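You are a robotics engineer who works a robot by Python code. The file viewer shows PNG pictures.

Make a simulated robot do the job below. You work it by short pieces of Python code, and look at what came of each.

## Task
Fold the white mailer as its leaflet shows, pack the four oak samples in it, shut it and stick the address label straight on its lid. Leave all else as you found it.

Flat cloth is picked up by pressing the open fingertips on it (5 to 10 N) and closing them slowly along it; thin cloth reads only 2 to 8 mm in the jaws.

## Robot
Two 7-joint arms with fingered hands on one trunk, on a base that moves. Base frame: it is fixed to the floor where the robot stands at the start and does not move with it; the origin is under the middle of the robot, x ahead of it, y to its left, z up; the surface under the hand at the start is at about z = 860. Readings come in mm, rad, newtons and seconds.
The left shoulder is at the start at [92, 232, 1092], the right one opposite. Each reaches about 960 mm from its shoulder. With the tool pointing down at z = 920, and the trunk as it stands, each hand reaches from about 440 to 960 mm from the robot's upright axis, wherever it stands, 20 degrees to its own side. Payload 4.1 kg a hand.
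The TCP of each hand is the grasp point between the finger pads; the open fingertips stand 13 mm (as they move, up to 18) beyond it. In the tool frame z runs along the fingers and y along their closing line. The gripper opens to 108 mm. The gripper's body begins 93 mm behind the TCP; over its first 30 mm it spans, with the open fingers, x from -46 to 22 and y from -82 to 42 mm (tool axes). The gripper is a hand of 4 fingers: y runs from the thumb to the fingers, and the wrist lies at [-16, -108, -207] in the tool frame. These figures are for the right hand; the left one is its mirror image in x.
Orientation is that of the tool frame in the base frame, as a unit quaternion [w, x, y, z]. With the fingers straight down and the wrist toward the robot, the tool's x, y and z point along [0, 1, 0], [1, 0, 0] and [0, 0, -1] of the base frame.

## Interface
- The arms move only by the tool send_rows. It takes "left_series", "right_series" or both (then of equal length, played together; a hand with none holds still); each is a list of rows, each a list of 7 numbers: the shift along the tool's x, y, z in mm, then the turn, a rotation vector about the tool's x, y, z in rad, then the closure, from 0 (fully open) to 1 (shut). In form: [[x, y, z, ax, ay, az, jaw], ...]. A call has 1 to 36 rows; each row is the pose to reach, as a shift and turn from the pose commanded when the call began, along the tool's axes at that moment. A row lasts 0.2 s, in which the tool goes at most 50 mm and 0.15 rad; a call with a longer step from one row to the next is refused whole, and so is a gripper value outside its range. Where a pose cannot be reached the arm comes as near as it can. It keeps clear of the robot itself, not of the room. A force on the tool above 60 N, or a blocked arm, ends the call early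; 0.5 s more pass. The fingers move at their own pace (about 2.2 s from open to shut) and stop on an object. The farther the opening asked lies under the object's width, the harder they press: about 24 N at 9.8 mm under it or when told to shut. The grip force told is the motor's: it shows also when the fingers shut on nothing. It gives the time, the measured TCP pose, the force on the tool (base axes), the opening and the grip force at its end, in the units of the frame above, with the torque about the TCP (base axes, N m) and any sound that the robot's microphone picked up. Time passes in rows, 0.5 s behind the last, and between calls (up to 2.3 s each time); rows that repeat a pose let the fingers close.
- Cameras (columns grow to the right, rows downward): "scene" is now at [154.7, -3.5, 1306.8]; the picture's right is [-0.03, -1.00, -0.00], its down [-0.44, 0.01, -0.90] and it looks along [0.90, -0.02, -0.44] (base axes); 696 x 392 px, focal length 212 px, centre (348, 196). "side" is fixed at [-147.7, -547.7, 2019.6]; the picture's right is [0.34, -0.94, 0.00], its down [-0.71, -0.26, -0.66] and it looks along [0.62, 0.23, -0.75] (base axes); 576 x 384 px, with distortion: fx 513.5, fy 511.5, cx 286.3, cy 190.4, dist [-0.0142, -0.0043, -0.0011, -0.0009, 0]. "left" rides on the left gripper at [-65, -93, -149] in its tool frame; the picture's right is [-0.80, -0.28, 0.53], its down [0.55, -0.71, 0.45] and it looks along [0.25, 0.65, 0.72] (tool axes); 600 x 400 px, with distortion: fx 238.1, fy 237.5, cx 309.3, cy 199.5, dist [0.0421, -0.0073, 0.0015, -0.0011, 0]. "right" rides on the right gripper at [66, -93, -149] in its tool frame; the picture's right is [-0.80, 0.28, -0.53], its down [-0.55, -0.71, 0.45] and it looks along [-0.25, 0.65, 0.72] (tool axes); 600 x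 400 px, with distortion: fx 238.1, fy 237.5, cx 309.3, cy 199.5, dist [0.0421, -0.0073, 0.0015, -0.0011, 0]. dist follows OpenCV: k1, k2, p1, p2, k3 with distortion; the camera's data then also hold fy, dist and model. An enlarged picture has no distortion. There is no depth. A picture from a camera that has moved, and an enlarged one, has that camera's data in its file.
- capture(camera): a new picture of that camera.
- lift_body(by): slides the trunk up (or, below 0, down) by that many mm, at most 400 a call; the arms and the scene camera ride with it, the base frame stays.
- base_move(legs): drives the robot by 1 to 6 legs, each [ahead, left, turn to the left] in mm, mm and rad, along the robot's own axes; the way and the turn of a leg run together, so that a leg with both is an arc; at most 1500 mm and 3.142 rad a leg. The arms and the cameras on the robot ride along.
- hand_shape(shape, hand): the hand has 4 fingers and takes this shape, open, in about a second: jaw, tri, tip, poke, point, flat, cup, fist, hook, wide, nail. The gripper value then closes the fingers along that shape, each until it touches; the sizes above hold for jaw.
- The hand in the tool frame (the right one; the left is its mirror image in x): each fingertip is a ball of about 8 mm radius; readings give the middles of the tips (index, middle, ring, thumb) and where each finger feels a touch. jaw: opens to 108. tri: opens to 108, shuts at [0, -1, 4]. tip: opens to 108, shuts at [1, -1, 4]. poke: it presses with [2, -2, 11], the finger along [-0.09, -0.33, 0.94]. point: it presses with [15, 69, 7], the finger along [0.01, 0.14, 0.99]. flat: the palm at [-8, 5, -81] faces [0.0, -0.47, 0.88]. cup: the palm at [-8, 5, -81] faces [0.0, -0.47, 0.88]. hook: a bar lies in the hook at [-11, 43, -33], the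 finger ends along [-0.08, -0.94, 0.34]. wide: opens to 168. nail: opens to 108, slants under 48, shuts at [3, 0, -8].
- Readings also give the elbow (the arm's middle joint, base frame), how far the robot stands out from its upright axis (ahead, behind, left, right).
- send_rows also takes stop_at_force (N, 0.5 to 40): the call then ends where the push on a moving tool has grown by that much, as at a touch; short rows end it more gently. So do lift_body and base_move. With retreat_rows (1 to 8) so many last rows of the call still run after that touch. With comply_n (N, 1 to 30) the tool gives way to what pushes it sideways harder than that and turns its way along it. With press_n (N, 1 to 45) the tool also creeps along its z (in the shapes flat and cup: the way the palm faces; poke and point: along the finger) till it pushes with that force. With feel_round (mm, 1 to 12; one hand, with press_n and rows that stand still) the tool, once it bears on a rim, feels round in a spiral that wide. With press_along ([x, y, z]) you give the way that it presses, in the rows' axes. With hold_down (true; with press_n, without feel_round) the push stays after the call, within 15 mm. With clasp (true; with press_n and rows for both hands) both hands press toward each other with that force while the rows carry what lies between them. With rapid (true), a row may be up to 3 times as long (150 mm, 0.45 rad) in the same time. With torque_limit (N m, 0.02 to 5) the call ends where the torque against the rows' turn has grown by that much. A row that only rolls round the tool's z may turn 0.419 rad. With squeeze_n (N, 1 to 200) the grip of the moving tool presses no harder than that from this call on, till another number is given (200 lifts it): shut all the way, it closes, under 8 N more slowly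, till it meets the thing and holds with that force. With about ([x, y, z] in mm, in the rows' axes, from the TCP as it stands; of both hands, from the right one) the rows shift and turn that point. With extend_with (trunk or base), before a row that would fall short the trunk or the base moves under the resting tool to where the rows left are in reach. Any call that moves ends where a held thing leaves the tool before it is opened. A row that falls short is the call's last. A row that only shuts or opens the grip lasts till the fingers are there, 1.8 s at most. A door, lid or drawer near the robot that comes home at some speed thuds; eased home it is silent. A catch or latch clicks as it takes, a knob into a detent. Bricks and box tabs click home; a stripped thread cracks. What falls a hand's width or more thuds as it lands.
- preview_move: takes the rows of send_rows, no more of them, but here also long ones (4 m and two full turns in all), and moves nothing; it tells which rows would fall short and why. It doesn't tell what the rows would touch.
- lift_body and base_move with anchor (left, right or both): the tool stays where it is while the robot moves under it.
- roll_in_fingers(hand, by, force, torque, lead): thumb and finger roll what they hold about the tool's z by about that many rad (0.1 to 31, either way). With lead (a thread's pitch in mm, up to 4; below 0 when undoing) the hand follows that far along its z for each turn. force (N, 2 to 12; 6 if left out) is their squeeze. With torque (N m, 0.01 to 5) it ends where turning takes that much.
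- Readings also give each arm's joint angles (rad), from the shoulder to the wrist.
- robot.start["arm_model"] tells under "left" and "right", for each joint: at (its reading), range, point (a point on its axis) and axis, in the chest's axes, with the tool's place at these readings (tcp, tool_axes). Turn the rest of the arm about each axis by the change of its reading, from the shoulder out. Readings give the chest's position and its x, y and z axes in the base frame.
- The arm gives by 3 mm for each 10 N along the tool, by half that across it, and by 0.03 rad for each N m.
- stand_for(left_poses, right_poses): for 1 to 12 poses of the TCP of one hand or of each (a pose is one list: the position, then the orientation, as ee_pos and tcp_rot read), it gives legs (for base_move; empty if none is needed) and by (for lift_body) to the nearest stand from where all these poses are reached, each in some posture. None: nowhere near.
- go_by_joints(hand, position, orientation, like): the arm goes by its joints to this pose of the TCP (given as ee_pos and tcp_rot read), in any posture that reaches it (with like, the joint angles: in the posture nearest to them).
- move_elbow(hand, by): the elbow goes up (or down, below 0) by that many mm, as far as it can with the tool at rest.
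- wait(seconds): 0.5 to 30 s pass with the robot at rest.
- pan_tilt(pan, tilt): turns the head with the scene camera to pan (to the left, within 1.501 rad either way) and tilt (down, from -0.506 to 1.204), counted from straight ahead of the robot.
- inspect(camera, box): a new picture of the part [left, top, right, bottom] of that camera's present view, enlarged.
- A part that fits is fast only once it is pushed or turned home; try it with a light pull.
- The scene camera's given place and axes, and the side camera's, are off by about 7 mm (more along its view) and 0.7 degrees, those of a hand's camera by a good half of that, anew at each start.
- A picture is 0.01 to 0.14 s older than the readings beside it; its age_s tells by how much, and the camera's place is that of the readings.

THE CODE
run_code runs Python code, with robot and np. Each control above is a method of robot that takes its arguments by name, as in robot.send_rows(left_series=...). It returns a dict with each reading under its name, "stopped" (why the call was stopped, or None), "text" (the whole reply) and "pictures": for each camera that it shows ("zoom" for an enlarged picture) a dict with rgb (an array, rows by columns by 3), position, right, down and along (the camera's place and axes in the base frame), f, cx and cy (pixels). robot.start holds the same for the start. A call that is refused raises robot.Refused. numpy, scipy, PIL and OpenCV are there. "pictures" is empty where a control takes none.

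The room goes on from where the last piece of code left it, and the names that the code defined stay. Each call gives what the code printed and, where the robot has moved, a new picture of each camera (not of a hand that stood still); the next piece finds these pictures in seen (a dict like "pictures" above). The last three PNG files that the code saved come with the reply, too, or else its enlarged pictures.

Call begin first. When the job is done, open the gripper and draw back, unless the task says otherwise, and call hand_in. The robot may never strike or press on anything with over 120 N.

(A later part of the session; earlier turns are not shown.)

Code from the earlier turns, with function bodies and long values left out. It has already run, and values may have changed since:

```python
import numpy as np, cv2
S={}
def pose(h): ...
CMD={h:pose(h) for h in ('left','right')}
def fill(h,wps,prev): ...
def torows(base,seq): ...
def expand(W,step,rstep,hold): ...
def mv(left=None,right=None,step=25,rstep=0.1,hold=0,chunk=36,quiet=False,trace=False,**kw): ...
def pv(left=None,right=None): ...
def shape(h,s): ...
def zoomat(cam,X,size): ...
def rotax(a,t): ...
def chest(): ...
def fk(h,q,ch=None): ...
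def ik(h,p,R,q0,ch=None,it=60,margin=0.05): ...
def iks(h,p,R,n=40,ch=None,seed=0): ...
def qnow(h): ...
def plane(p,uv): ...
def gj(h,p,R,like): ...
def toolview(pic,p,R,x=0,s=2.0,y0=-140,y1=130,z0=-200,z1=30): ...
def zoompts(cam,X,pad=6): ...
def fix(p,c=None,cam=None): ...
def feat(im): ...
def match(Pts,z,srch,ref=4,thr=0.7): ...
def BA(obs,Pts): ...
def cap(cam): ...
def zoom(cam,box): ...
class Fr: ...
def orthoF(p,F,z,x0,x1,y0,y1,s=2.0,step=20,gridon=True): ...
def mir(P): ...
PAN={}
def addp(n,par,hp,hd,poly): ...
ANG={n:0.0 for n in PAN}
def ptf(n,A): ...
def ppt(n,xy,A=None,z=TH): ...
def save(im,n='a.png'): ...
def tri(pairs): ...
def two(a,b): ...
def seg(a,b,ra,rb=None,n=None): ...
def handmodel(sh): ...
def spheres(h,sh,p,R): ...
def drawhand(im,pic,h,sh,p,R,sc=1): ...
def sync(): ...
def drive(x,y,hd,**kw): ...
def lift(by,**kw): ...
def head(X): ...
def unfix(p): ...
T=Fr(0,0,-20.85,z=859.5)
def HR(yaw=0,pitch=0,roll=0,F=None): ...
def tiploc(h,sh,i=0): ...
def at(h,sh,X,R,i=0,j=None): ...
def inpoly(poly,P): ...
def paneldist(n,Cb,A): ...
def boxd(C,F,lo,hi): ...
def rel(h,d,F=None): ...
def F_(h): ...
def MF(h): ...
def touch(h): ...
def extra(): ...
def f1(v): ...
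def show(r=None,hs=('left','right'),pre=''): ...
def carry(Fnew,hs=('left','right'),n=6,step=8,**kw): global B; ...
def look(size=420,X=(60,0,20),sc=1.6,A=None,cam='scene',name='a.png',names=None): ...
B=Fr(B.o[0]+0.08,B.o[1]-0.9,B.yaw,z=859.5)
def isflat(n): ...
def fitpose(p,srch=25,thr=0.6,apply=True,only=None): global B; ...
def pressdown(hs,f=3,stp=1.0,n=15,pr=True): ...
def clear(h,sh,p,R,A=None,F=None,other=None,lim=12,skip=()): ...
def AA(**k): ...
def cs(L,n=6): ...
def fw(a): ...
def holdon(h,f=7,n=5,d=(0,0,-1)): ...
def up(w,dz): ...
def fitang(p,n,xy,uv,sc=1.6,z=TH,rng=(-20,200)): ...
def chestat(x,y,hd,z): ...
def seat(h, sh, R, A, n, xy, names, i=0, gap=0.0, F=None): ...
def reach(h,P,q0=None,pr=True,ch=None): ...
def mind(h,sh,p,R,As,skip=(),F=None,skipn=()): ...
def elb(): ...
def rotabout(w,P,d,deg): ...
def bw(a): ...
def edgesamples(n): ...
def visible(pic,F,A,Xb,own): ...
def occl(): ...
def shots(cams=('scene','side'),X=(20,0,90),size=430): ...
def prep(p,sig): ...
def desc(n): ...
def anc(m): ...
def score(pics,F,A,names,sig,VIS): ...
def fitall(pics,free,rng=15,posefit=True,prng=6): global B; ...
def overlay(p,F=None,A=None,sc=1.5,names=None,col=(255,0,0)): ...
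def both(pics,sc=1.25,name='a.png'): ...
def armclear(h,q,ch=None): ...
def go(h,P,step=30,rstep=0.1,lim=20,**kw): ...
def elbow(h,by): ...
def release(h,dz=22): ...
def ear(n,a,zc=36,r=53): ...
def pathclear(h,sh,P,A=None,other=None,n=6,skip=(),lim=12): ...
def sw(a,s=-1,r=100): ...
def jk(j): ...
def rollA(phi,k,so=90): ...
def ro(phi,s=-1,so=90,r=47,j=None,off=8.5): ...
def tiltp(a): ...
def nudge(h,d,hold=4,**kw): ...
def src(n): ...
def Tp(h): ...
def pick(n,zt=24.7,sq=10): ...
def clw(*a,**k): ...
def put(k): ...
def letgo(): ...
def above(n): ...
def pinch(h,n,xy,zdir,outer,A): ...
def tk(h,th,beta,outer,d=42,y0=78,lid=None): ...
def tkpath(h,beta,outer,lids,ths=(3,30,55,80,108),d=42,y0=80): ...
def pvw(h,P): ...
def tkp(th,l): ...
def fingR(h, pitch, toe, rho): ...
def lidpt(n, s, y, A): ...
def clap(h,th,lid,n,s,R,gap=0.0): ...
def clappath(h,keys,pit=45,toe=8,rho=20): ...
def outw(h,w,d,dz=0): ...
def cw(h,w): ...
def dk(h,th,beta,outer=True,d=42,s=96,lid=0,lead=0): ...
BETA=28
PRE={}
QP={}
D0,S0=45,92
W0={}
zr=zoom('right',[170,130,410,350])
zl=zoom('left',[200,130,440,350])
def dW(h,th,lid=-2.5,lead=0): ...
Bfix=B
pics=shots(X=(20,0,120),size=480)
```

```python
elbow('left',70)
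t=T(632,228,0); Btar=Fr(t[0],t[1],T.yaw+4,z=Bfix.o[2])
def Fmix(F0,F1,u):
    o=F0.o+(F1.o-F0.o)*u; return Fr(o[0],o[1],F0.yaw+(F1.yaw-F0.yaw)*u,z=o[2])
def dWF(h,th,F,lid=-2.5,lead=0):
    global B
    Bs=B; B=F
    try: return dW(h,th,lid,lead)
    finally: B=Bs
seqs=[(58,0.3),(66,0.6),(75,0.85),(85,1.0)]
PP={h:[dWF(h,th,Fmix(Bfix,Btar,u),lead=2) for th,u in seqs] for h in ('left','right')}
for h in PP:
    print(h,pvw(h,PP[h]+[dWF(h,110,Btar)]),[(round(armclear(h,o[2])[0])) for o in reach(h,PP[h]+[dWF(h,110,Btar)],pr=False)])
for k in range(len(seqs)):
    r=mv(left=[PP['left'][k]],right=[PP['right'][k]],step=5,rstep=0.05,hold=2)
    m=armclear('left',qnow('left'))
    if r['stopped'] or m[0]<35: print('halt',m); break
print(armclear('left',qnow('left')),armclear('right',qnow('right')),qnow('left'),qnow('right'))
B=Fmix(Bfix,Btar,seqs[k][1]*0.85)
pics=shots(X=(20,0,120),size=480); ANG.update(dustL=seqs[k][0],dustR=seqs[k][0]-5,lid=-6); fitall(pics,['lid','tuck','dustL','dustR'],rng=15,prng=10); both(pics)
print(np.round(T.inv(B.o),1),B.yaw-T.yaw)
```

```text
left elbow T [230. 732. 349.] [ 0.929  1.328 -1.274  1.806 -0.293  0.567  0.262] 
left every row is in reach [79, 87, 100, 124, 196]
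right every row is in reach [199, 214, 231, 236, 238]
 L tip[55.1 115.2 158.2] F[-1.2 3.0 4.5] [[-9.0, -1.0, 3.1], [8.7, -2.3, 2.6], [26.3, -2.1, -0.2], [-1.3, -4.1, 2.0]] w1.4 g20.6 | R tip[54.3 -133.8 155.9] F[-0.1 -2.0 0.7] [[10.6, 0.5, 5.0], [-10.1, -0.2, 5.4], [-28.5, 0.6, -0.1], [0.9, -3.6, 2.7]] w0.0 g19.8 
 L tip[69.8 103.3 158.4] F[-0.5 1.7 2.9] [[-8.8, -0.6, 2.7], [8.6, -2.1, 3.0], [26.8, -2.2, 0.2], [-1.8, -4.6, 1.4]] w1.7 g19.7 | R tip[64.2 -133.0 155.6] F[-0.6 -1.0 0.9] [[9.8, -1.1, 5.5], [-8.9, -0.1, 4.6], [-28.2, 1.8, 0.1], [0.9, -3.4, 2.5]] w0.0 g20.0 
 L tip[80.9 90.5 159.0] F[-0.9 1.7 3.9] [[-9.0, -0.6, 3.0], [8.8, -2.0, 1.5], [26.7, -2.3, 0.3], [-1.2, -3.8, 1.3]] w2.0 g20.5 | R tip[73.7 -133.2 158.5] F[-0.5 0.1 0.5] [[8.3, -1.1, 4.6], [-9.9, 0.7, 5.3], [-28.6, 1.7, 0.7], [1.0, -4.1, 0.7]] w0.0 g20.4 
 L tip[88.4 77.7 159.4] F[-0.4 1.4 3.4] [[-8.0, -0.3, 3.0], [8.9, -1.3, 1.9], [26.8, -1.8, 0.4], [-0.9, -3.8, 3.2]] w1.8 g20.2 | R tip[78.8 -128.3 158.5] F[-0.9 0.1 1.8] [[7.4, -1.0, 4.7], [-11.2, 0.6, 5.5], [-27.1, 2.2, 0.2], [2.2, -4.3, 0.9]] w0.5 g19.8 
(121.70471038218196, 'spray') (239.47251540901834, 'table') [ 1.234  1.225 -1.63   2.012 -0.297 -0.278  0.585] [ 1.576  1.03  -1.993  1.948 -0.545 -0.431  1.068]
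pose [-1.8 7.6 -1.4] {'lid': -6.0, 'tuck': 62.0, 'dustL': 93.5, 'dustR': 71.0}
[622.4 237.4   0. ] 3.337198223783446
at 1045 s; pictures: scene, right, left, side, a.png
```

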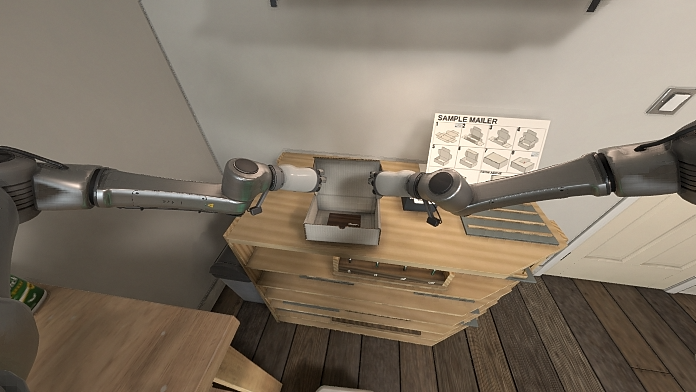

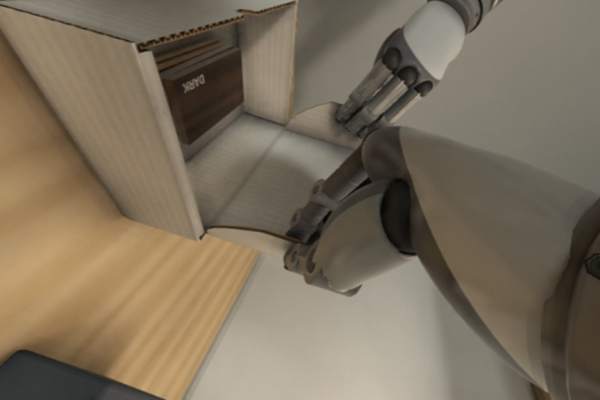

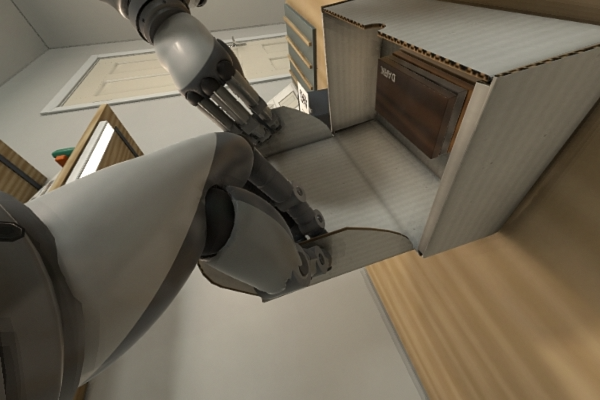

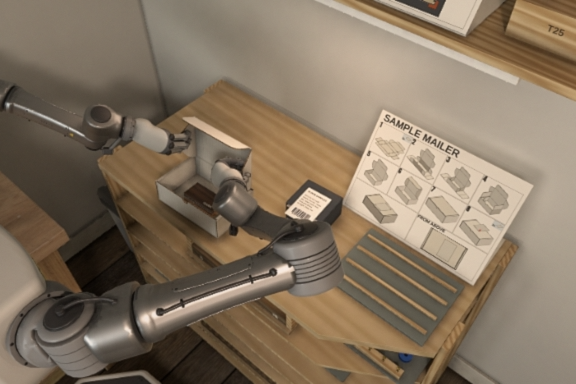

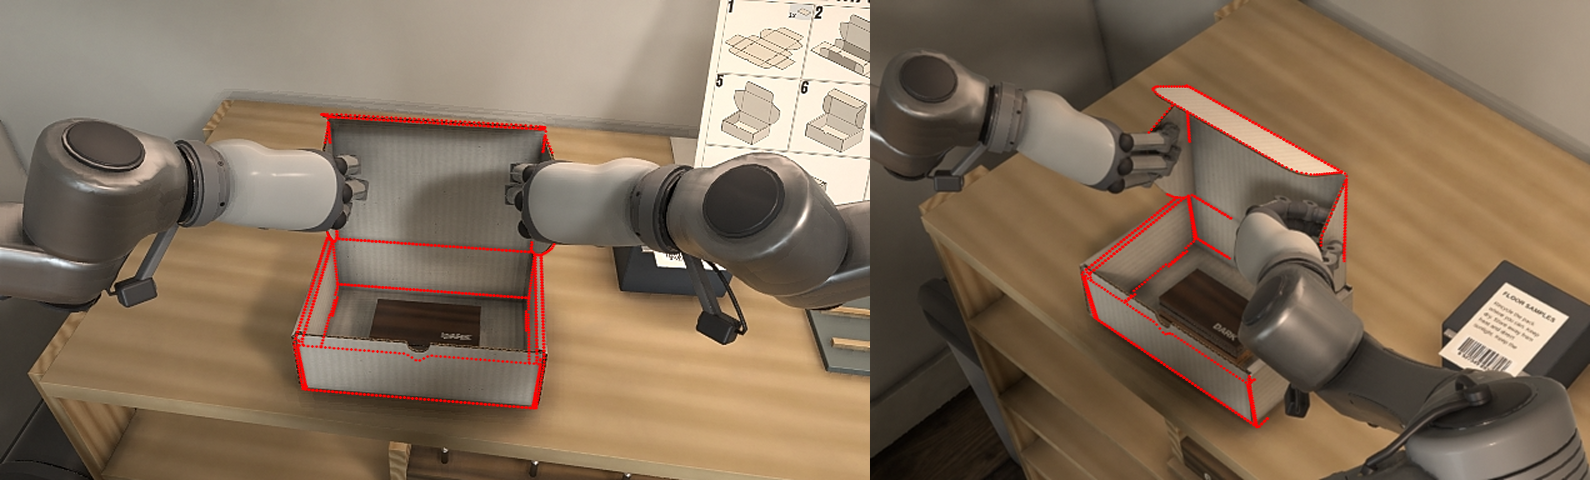

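```python
for h in ('left','right'):
    w=dW(h,ANG['dustL' if h=='left' else 'dustR']); print(h,'model-cmd',np.round(B.R.T@(w[0]-CMD[h][0]),1),'meas-cmd',np.round(B.R.T@(pose(h)[0]-CMD[h][0]),1))
mv(left=[(CMD['left'][0]+B.R@np.array([-7,0,1.5]),CMD['left'][1],1.0)],right=[(CMD['right'][0]+B.R@np.array([-7,0,0.5]),CMD['right'][1],1.0)],step=2,hold=3)
pics=shots(X=(20,0,120),size=480); fitall(pics,['lid','tuck','dustL','dustR'],rng=10,prng=6); both(pics)
print(np.round(T.inv(B.o),1),B.yaw-T.yaw)
for h in ('left','right'):
    w=dW(h,ANG['dustL' if h=='left' else 'dustR'],lid=ANG['lid']); print(h,'model-cmd',np.round(B.R.T@(w[0]-CMD[h][0]),1),'meas-cmd',np.round(B.R.T@(pose(h)[0]-CMD[h][0]),1))
```

```text
left model-cmd [-7.9  2.9  0. ] meas-cmd [-2.2 -1.5  1.4]
right model-cmd [-8.  -1.2 -0.1] meas-cmd [0.5 1.7 1.1]
 L tip[31.8 94.2 158.0] F[-0.0 -0.0 -1.6] [[-8.1, -1.2, 2.5], [9.9, -1.8, 3.1], [26.9, -2.3, 0.0], [-1.1, -3.7, 1.6]] w1.6 g19.5 | R tip[38.9 -112.8 159.4] F[0.4 0.0 0.6] [[7.8, 0.7, 5.2], [-9.7, 1.2, 4.6], [-27.0, 1.5, 0.1], [1.1, -2.7, 1.4]] w0.0 g20.1 
pose [-2.7 -2.8 -0.1] {'lid': -4.5, 'tuck': 61.5, 'dustL': 89.5, 'dustR': 75.5}
[619.8 234.4   0. ] 3.1915276145996536
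left model-cmd [-0.1  3.1 -0.1] meas-cmd [-2.1 -0.9 -1.5]
right model-cmd [-1.8 -0.7  0.7] meas-cmd [1.6 0.8 1.9]
at 1047 s; pictures: scene, right, left, side, a.png
```

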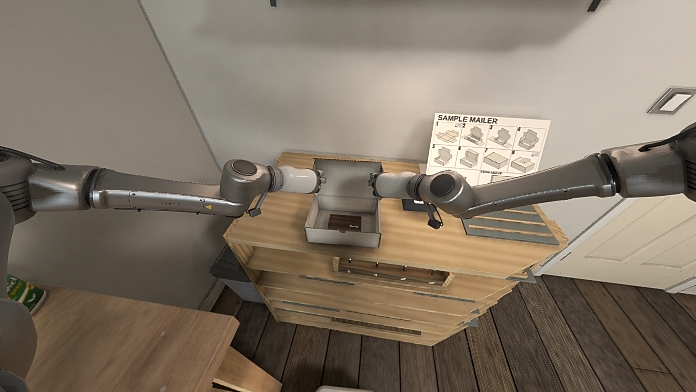

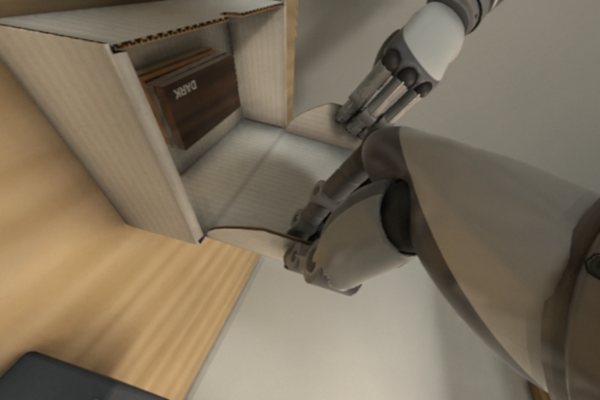

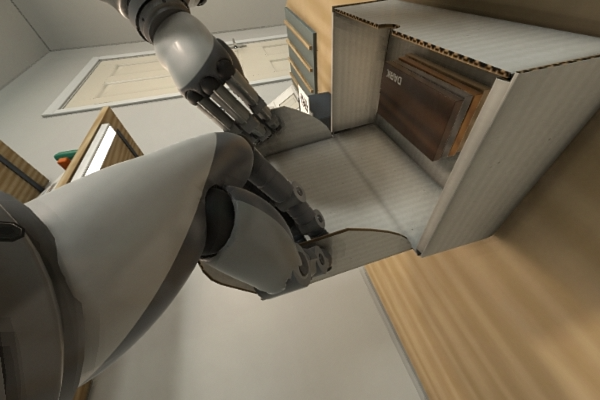

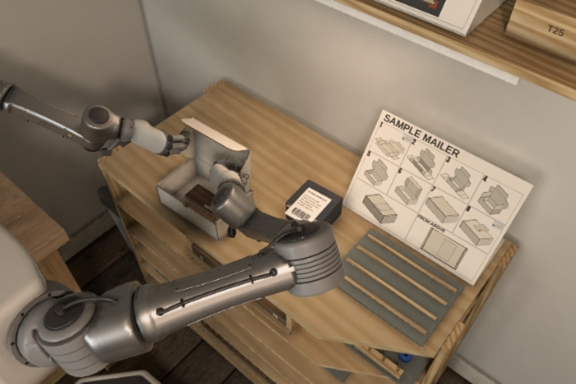

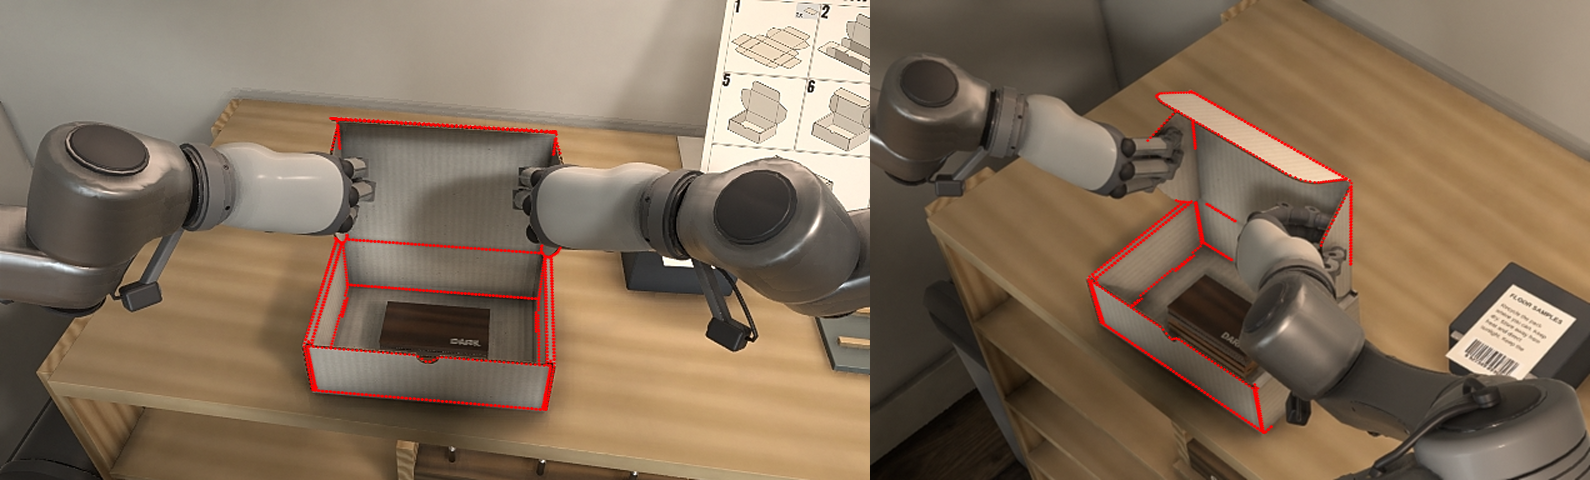

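```python
def turnflap(h,dth,w=None):
    nm='dustL' if h=='left' else 'dustR'; Rl,tl=ptf('lid',ANG); P0=B(Rl@PAN[nm]['hp']+tl); d=B.R@Rl@PAN[nm]['hd']
    w=w or CMD[h]; o=rotabout((w[0],w[1]),P0,d,dth); return (o[0],o[1],1.0)
pl=[turnflap('left',x) for x in (1,4,10)]; pr=[turnflap('right',x) for x in (10,18,26)]
print(pvw('left',pl),pvw('right',pr))
for k in range(3): mv(left=[pl[k]],right=[pr[k]],step=4,rstep=0.05,hold=2)
ANG.update(dustL=100,dustR=98)
pics=shots(X=(20,0,120),size=480)+shots(('left','right')); fitall(pics,['lid','tuck','dustL','dustR'],rng=12,prng=4); both(pics[:2]); both(pics[2:],name='b.png')
print(np.round(T.inv(B.o),1),B.yaw-T.yaw)
```

```text
every row is in reach every row is in reach
 L tip[35.2 96.9 159.2] F[-0.0 -0.4 0.5] [[-7.5, -0.5, 2.8], [10.2, -2.0, 2.6], [27.1, -1.9, 0.2], [-1.5, -3.8, 2.5]] w1.6 g20.3 | R tip[40.2 -102.0 157.6] F[-0.0 0.1 0.1] [[6.7, -0.7, 5.5], [-9.8, 0.1, 4.4], [-27.2, 2.5, 0.3], [0.9, -3.6, 2.3]] w0.0 g20.2 
 L tip[34.0 93.2 158.7] F[-0.3 0.0 0.0] [[-7.8, -1.0, 3.1], [9.6, -1.2, 2.9], [26.1, -1.8, 0.1], [-0.5, -4.2, 2.1]] w1.6 g20.0 | R tip[41.6 -96.2 157.9] F[-0.1 0.1 -0.1] [[7.4, 1.2, 5.0], [-10.4, 1.0, 4.2], [-27.7, 2.1, 0.2], [0.7, -3.5, 2.1]] w0.0 g19.3 
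 L tip[36.2 89.0 158.8] F[0.7 -0.1 0.0] [[-8.5, -1.6, 2.8], [9.9, -2.0, 3.4], [28.5, -1.6, 0.2], [-1.6, -4.7, 1.6]] w1.6 g20.1 | R tip[43.5 -88.8 158.8] F[-0.1 0.1 -0.9] [[8.6, -0.1, 4.9], [-9.1, 0.9, 4.4], [-26.7, 1.8, 0.1], [0.6, -3.0, 2.2]] w0.0 g19.9 
pose [2.4 -0.9 0.0] {'lid': -3.0, 'tuck': 60.0, 'dustL': 98.5, 'dustR': 103.5}
[622.3 233.6   0. ] 3.217292360684489
at 1052 s; pictures: scene, right, left, side, a.png, b.png
```

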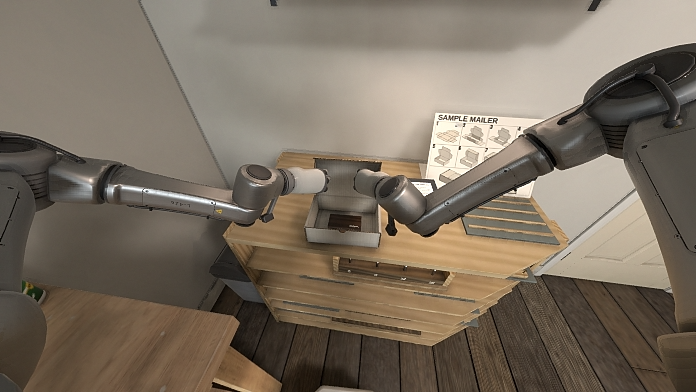

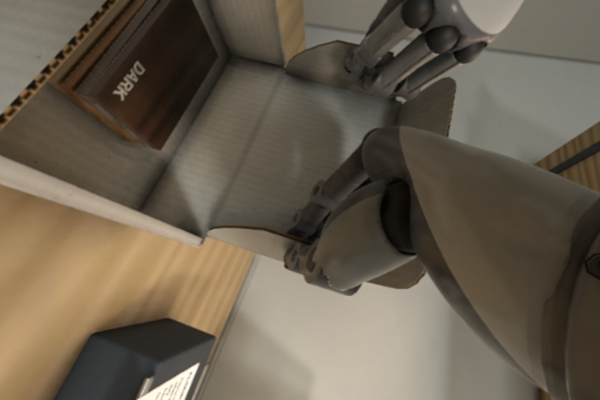

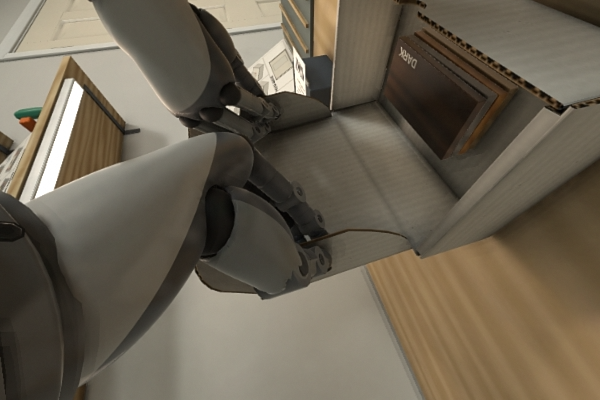

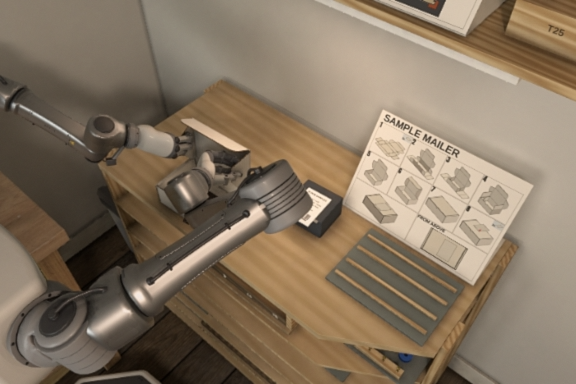

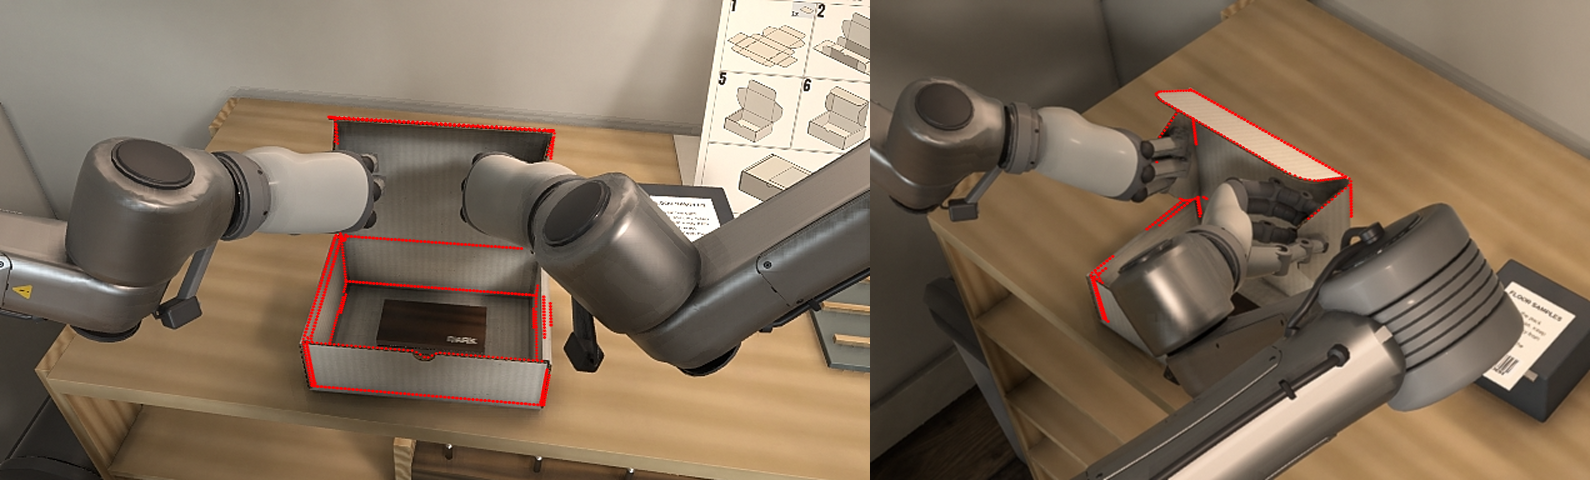

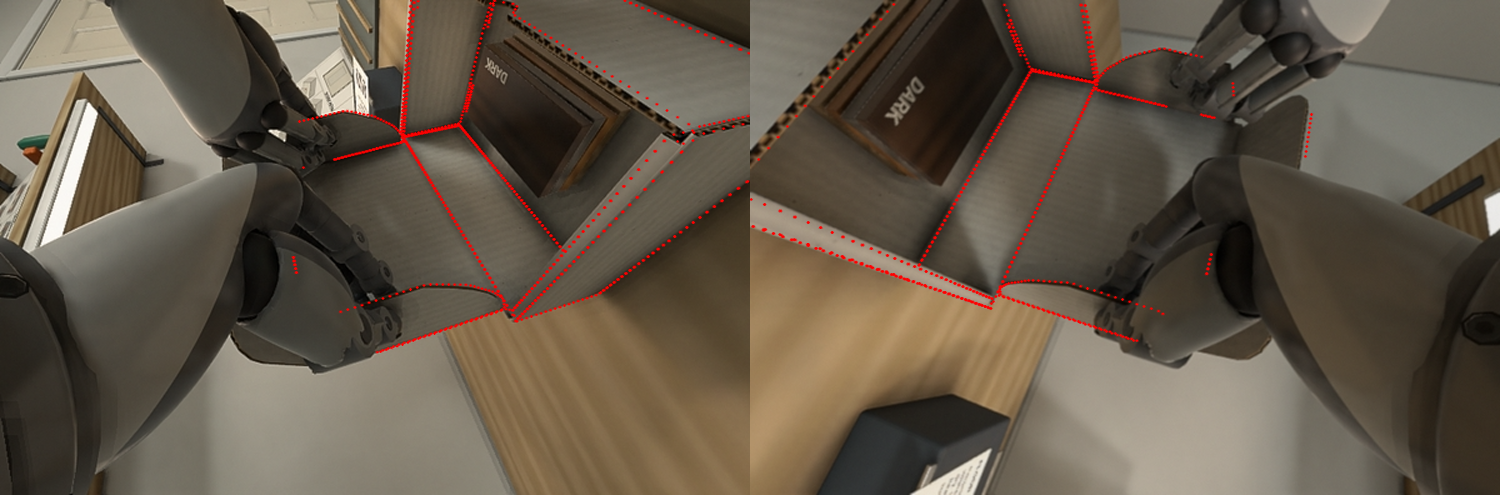

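```python
pl=[turnflap('left',x) for x in (-12,-24,-35)]; pr=[turnflap('right',x) for x in (-14,-28,-40)]
print(pvw('left',pl),pvw('right',pr))
mv(left=pl,right=pr,step=5,rstep=0.05,hold=2)
print(armclear('left',qnow('left')),armclear('right',qnow('right')))
mv(**{h:[(CMD[h][0],CMD[h][1],0.62)] for h in ('left','right')},hold=3)
mv(**{h:[(CMD[h][0]-60*CMD[h][1][:,2],CMD[h][1],0.62)] for h in ('left','right')},step=10,stop_at_force=4)
print(armclear('left',qnow('left')),armclear('right',qnow('right')),qnow('left'),qnow('right'))
ANG.update(dustL=62,dustR=64)
pics=shots(X=(20,0,120),size=480); fitall(pics,['lid','tuck','dustL','dustR'],rng=15,prng=4); both(pics[:2])
```

```text
every row is in reach every row is in reach
 L tip[33.9 117.0 159.7] F[0.3 -1.1 -0.4] [[-8.3, -0.8, 3.1], [10.0, -1.8, 2.3], [26.6, -2.2, -0.2], [-1.5, -4.0, 1.8]] w2.1 g19.9 | R tip[40.2 -117.4 156.7] F[-0.1 1.2 0.8] [[8.0, 0.8, 5.4], [-9.7, 1.1, 3.8], [-27.8, 0.8, -0.3], [1.2, -1.6, 0.7]] w0.8 g19.9 
(93.92109929791769, 'spray') (229.9771436955935, 'disp')
 L tip[24.3 95.7 159.9] F[0.1 -0.4 0.0] - w42.9 g0.2 | R tip[33.6 -95.8 157.3] F[-0.1 0.3 0.0] - w40.3 g0.0 
 L tip[-20.7 119.5 189.4] F[0.0 1.2 0.3] - w42.9 g0.1 | R tip[-16.1 -113.0 187.7] F[-0.8 0.5 -0.1] - w40.3 g0.0 
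(82.43248842627733, 'spray') (268.3596048137796, 'table') [ 0.99   1.384 -1.3    1.902 -0.305  0.429  0.374] [ 1.328  1.243 -1.637  2.012 -0.78  -0.044  1.044]
pose [-2.7 -1.5 0.3] {'lid': -4.5, 'tuck': 60.5, 'dustL': 67.5, 'dustR': 64.5}
at 1061 s; pictures: scene, right, left, side, a.png
```

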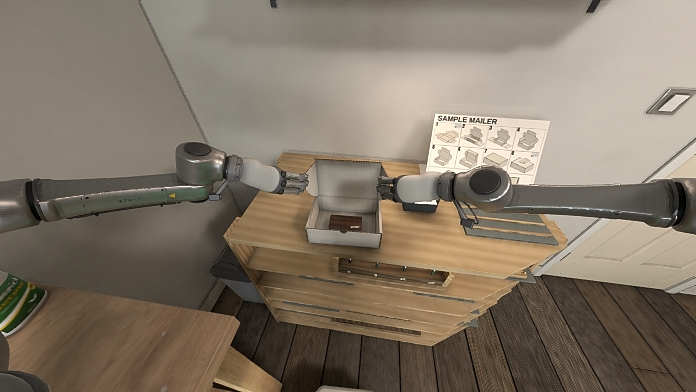

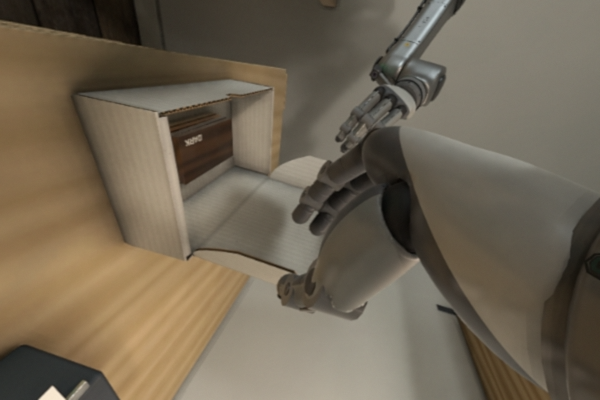

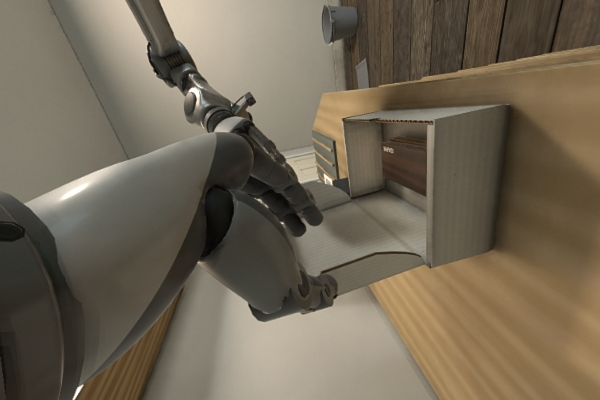

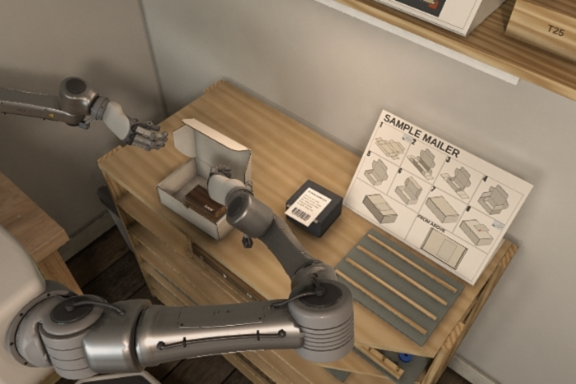

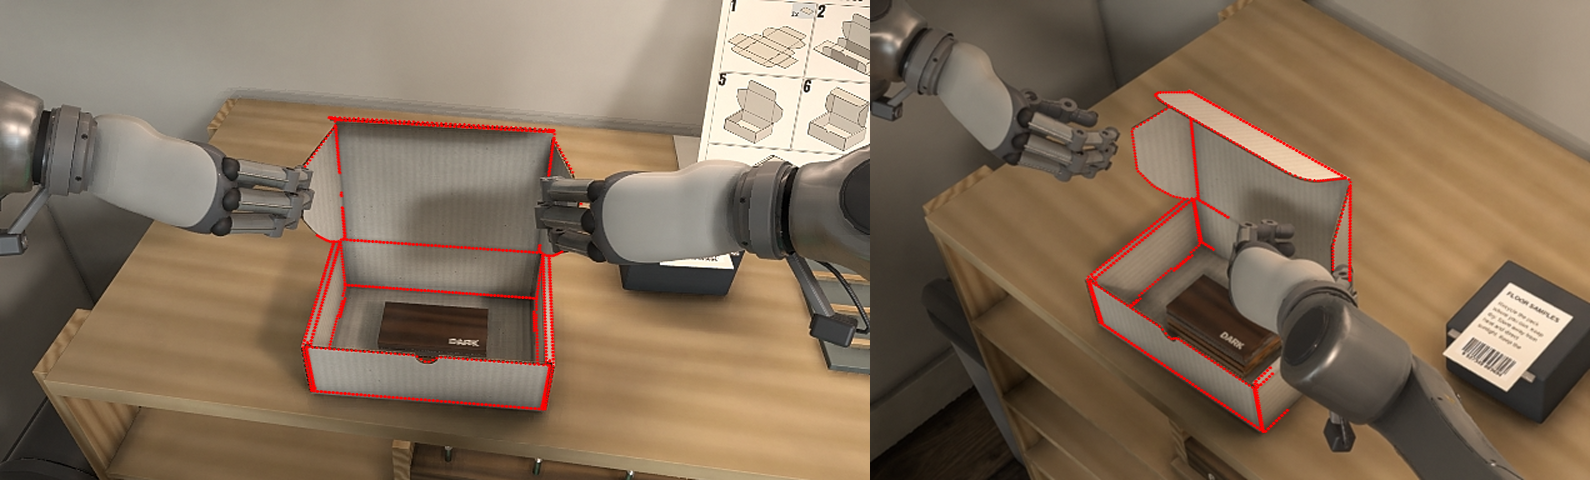

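```python
mv(**{h:[outw(h,CMD[h],110,40)[:2]+(0.62,)] for h in ('left','right')},step=20,quiet=True)
shape('left','point'); shape('right','point')
print(S['left_fingertips'][0],S['right_fingertips'][0])
def tipat(h,X,R):   # by the measured fingertip
    return (np.array(X)-R@np.array(S[h+'_fingertips'][0]),R,0.0)
N2,S2=25,108
def press2(h,th,lid,R,extra=0.0,dx=0):
    sg=-1 if h=='right' else 1; A=AA(dustL=th,dustR=th,lid=lid); t=np.radians(th)
    y=105+N2/np.tan(t)+(1.25+8.5)/np.sin(t)+extra
    return B(lidpt(N2,S2,sg*y,A)+[dx,0,0]),A
for pit,toe,rho in ((45,50,45),(40,60,60),(50,40,30)):
  for h in ('left','right'):
    R=fingR(h,pit,toe,rho); P=[];out=[]
    for th,lid in ((65,-4),(98,0),(98,30),(98,58)):
        X,A=press2(h,th,lid,R); w=at(h,'point',X,R,j=0); P.append(w); out.append(cs([c_ for c_ in clear(h,'point',w[0],w[1],A=A,lim=22) if c_[1]!='tip0'],4))
    o=reach(h,P,pr=False)
    print(pit,toe,rho,h,pvw(h,P)[:60],np.round(o[0][2],2),np.round(o[-1][2],2),min(armclear(h,x[2]) for x in o))
    if h=='right': print('    ',out)
```

```text
[-14.8, 67.6, -0.6] [14.3, 70.3, -0.6]
45 50 45 left every row is in reach [ 1.11  1.19 -1.43  1.39 -0.11  0.76  0.8 ] [ 0.87  1.27 -1.35  1.69 -0.11  0.56  0.65] (73.2226388709644, 'spray')
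45 50 45 right every row is in reach [ 1.05  1.07 -1.27  1.46 -0.37  0.6   1.04] [ 0.83  1.12 -1.22  1.73 -0.43  0.4   0.96] (155.0640250983628, 'tray')
     ['f0/dustR:4.5', 'f0/dustR:7.7', 'f0/dustR:7.1 f0/lid:18.3', 'f0/dustR:6.5 f0/lid:14.7']
40 60 60 left every row is in reach [ 1.04  1.13 -1.4   1.32  0.05  0.87  0.78] [ 0.79  1.21 -1.32  1.61  0.05  0.69  0.61] (78.33726758339947, 'spray')
40 60 60 right every row is in reach [ 0.94  1.01 -1.18  1.4  -0.22  0.69  0.99] [ 0.7   1.04 -1.12  1.66 -0.28  0.51  0.87] (111.46416224070208, 'tray')
     ['f0/dustR:6.1', 'f0/dustR:9.0', 'f0/dustR:8.4 f0/lid:18.8', 'f0/dustR:7.9 f0/lid:15.8']
50 40 30 left every row is in reach [ 1.23  1.22 -1.51  1.43 -0.29  0.71  0.9 ] [ 1.02  1.31 -1.46  1.74 -0.33  0.47  0.8 ] (84.90502062535879, 'spray')
50 40 30 right every row is in reach [ 1.22  1.11 -1.41  1.49 -0.52  0.57  1.15] [ 1.05  1.18 -1.43  1.77 -0.62  0.33  1.14] (180.5359403564829, 'leaflet')
     ['f0/dustR:3.0', 'f0/dustR:6.3', 'f0/dustR:5.6 f0/lid:17.5', 'f0/dustR:4.9 f0/lid:13.4']
at 1066 s; pictures: scene, right, left, side
```

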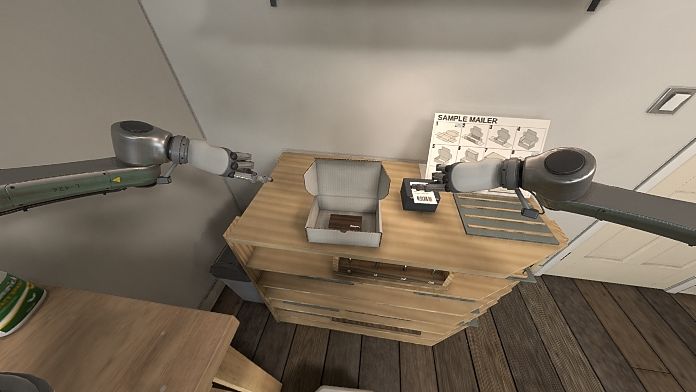

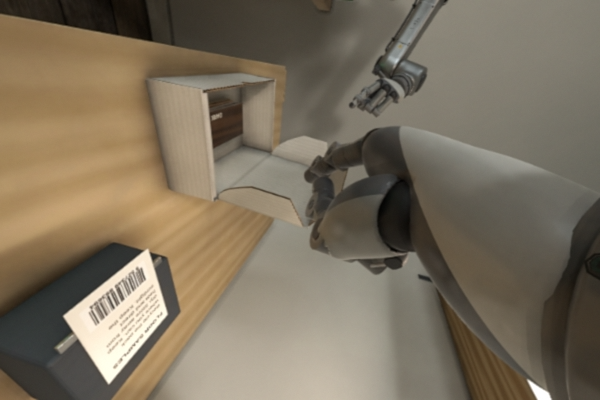

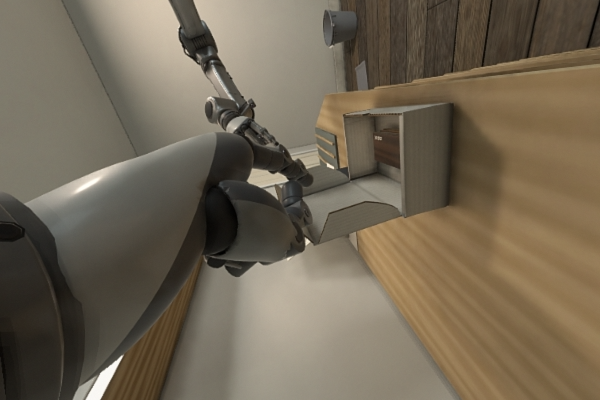

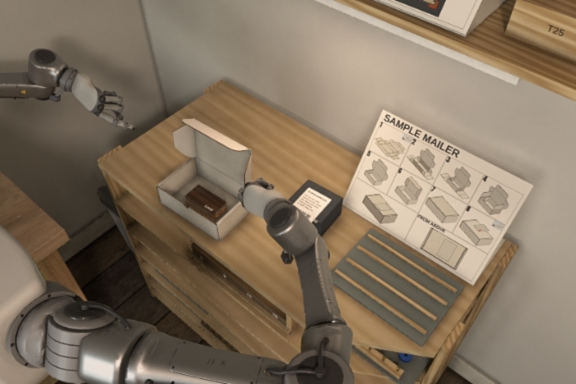

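```python
R2={h:fingR(h,40,60,50) for h in ('left','right')}
pics=shots(X=(20,0,120),size=480)+shots(('left','right')); fitall(pics,['lid','tuck','dustL','dustR'],rng=6,prng=3)
def w2(h,th,lid,extra=0,dx=0): return at(h,'point',press2(h,th,lid,R2[h],extra,dx)[0],R2[h],j=0)
for h in ('left','right'):
    go(h,[outw(h,w2(h,65,-3),50,20),outw(h,w2(h,65,-3),12)],quiet=True)
show(); sync()
mv(**{h:[w2(h,65,-3)] for h in R2},step=3,hold=2)
for th in (76,86,97):
    mv(**{h:[w2(h,th,-3+(th-65)/10)] for h in R2},step=2,hold=2)
ANG.update(dustL=92,dustR=92)
pics=shots(X=(20,0,120),size=480)+shots(('left','right')); fitall(pics,['lid','tuck','dustL','dustR'],rng=15,prng=4); both(pics[:2]); both(pics[2:],name='b.png')
print(S['left_fingertips'][0],S['right_fingertips'][0])
```

```text
pose [-0.2 0.2 -0.2] {'lid': -5.0, 'tuck': 62.0, 'dustL': 65.0, 'dustR': 65.5}
 L tip[55.3 138.7 181.1] F[0.5 -0.3 0.6] - | R tip[56.8 -138.5 181.8] F[0.2 0.3 -0.4] - 
 L tip[56.8 127.6 181.4] F[0.2 -0.2 -0.1] - | R tip[58.1 -126.6 181.1] F[0.3 -0.3 0.2] - 
 L tip[56.0 123.0 180.4] F[0.2 0.4 0.2] [[-20.1, 73.6, 5.9], -, -, -] | R tip[56.5 -123.7 179.9] F[0.1 -0.8 -0.0] [[19.9, 72.8, 6.1], -, -, -] 
 L tip[53.7 118.1 180.3] F[-0.1 0.7 0.1] [[-20.3, 73.5, 5.3], -, -, -] | R tip[53.2 -118.4 179.3] F[0.2 -0.7 0.2] [[20.5, 72.8, 6.4], -, -, -] 
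 L tip[51.5 114.2 179.1] F[0.0 2.0 -0.5] [[-12.0, 73.6, 6.2], -, -, -] | R tip[51.1 -113.7 179.1] F[0.1 -2.2 0.6] [[11.7, 74.5, 6.3], -, -, -] 
pose [1.0 0.3 0.3] {'lid': -2.5, 'tuck': 61.5, 'dustL': 94.0, 'dustR': 96.0}
[-14.7, 66.6, 0.4] [15.8, 66.5, 0.1]
at 1076 s; pictures: scene, right, left, side, a.png, b.png
```

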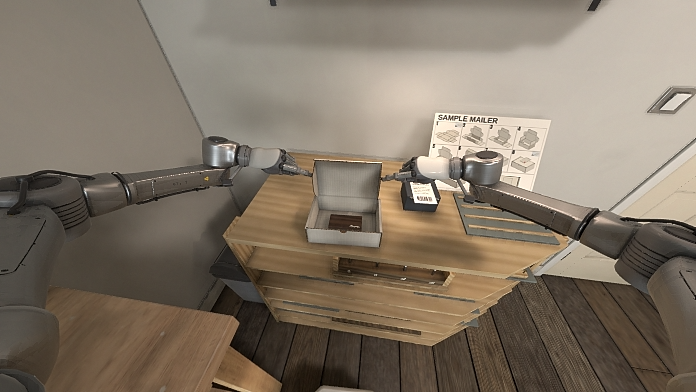

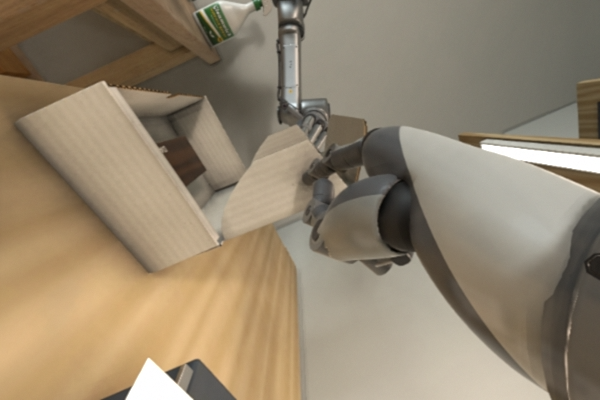

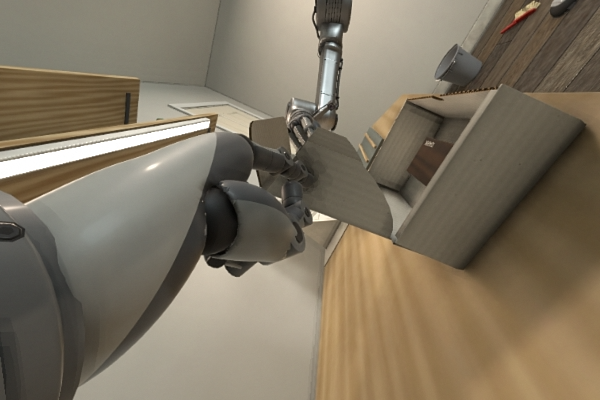

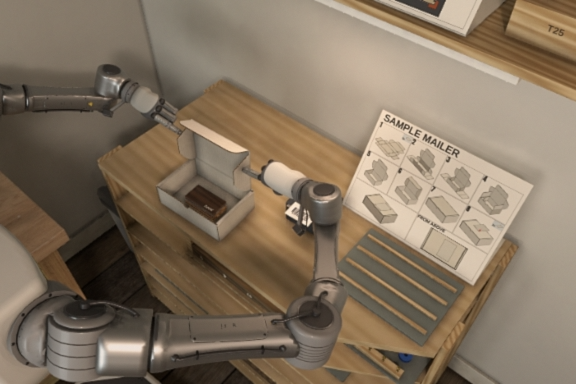

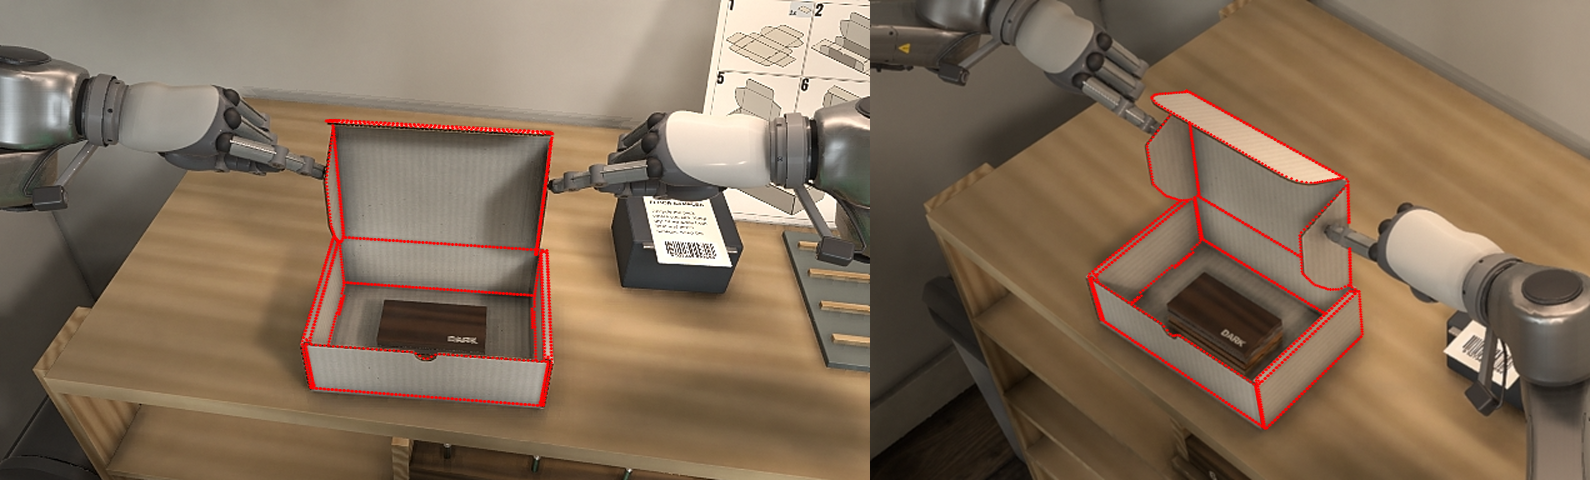

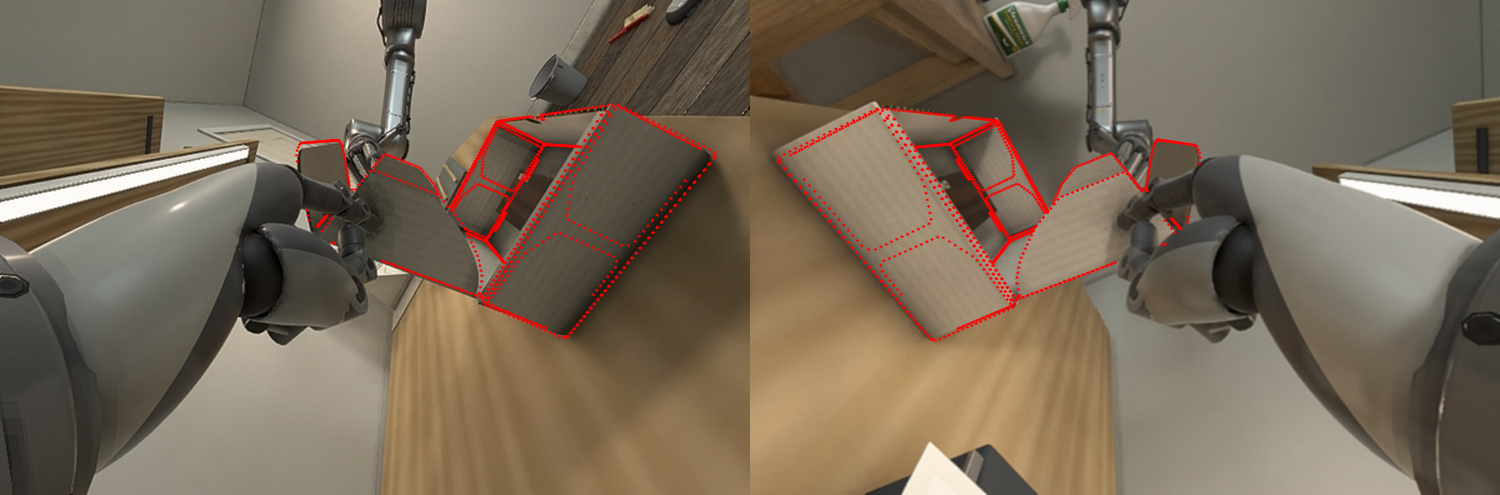

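```python
mv(**{h:[w2(h,64,-3,extra=2)] for h in R2},step=3,hold=1,quiet=True)
N2,S2=15,112
mv(**{h:[w2(h,64,-3,extra=3)] for h in R2},step=3,hold=1,quiet=True)
for th,ex in ((80,0),(97,0),(97,-1.5),(97,-3)):
    mv(**{h:[w2(h,th,-2,extra=ex)] for h in R2},step=1.5,hold=3)
    if min(abs(MF('left')[1]),abs(MF('right')[1]))>3.6: break
EX2=ex
pics=shots(X=(20,0,120),size=480)+shots(('left','right')); fitall(pics,['lid','tuck','dustL','dustR'],rng=12,prng=3); both(pics[:2]); both(pics[2:],name='b.png')
print(EX2,S['left_fingertips'][0],S['right_fingertips'][0])
```

```text
L tip[64.8 118.3 184.1] F[0.2 0.7 0.2] [[-20.2, 74.0, 6.5], -, -, -] | R tip[64.7 -120.4 182.8] F[0.2 -0.7 0.2] [[20.1, 73.1, 5.7], -, -, -] 
 L tip[65.0 116.2 184.2] F[-0.3 2.6 0.6] [[-12.6, 73.8, 6.2], -, -, -] | R tip[65.7 -115.8 183.7] F[0.2 -3.0 0.3] [[11.9, 73.8, 6.5], -, -, -] 
 L tip[65.7 114.1 183.7] F[-0.2 4.1 -0.8] [[-11.9, 75.2, 4.8], -, -, -] | R tip[65.5 -115.2 184.1] F[0.6 -4.3 0.4] [[10.6, 74.0, 6.2], -, -, -] 
pose [-0.1 0.8 -0.1] {'lid': -3.0, 'tuck': 61.0, 'dustL': 95.0, 'dustR': 95.5}
-1.5 [-15.0, 68.7, 0.0] [16.0, 66.4, -0.4]
at 1085 s; pictures: scene, right, left, side, a.png, b.png
```

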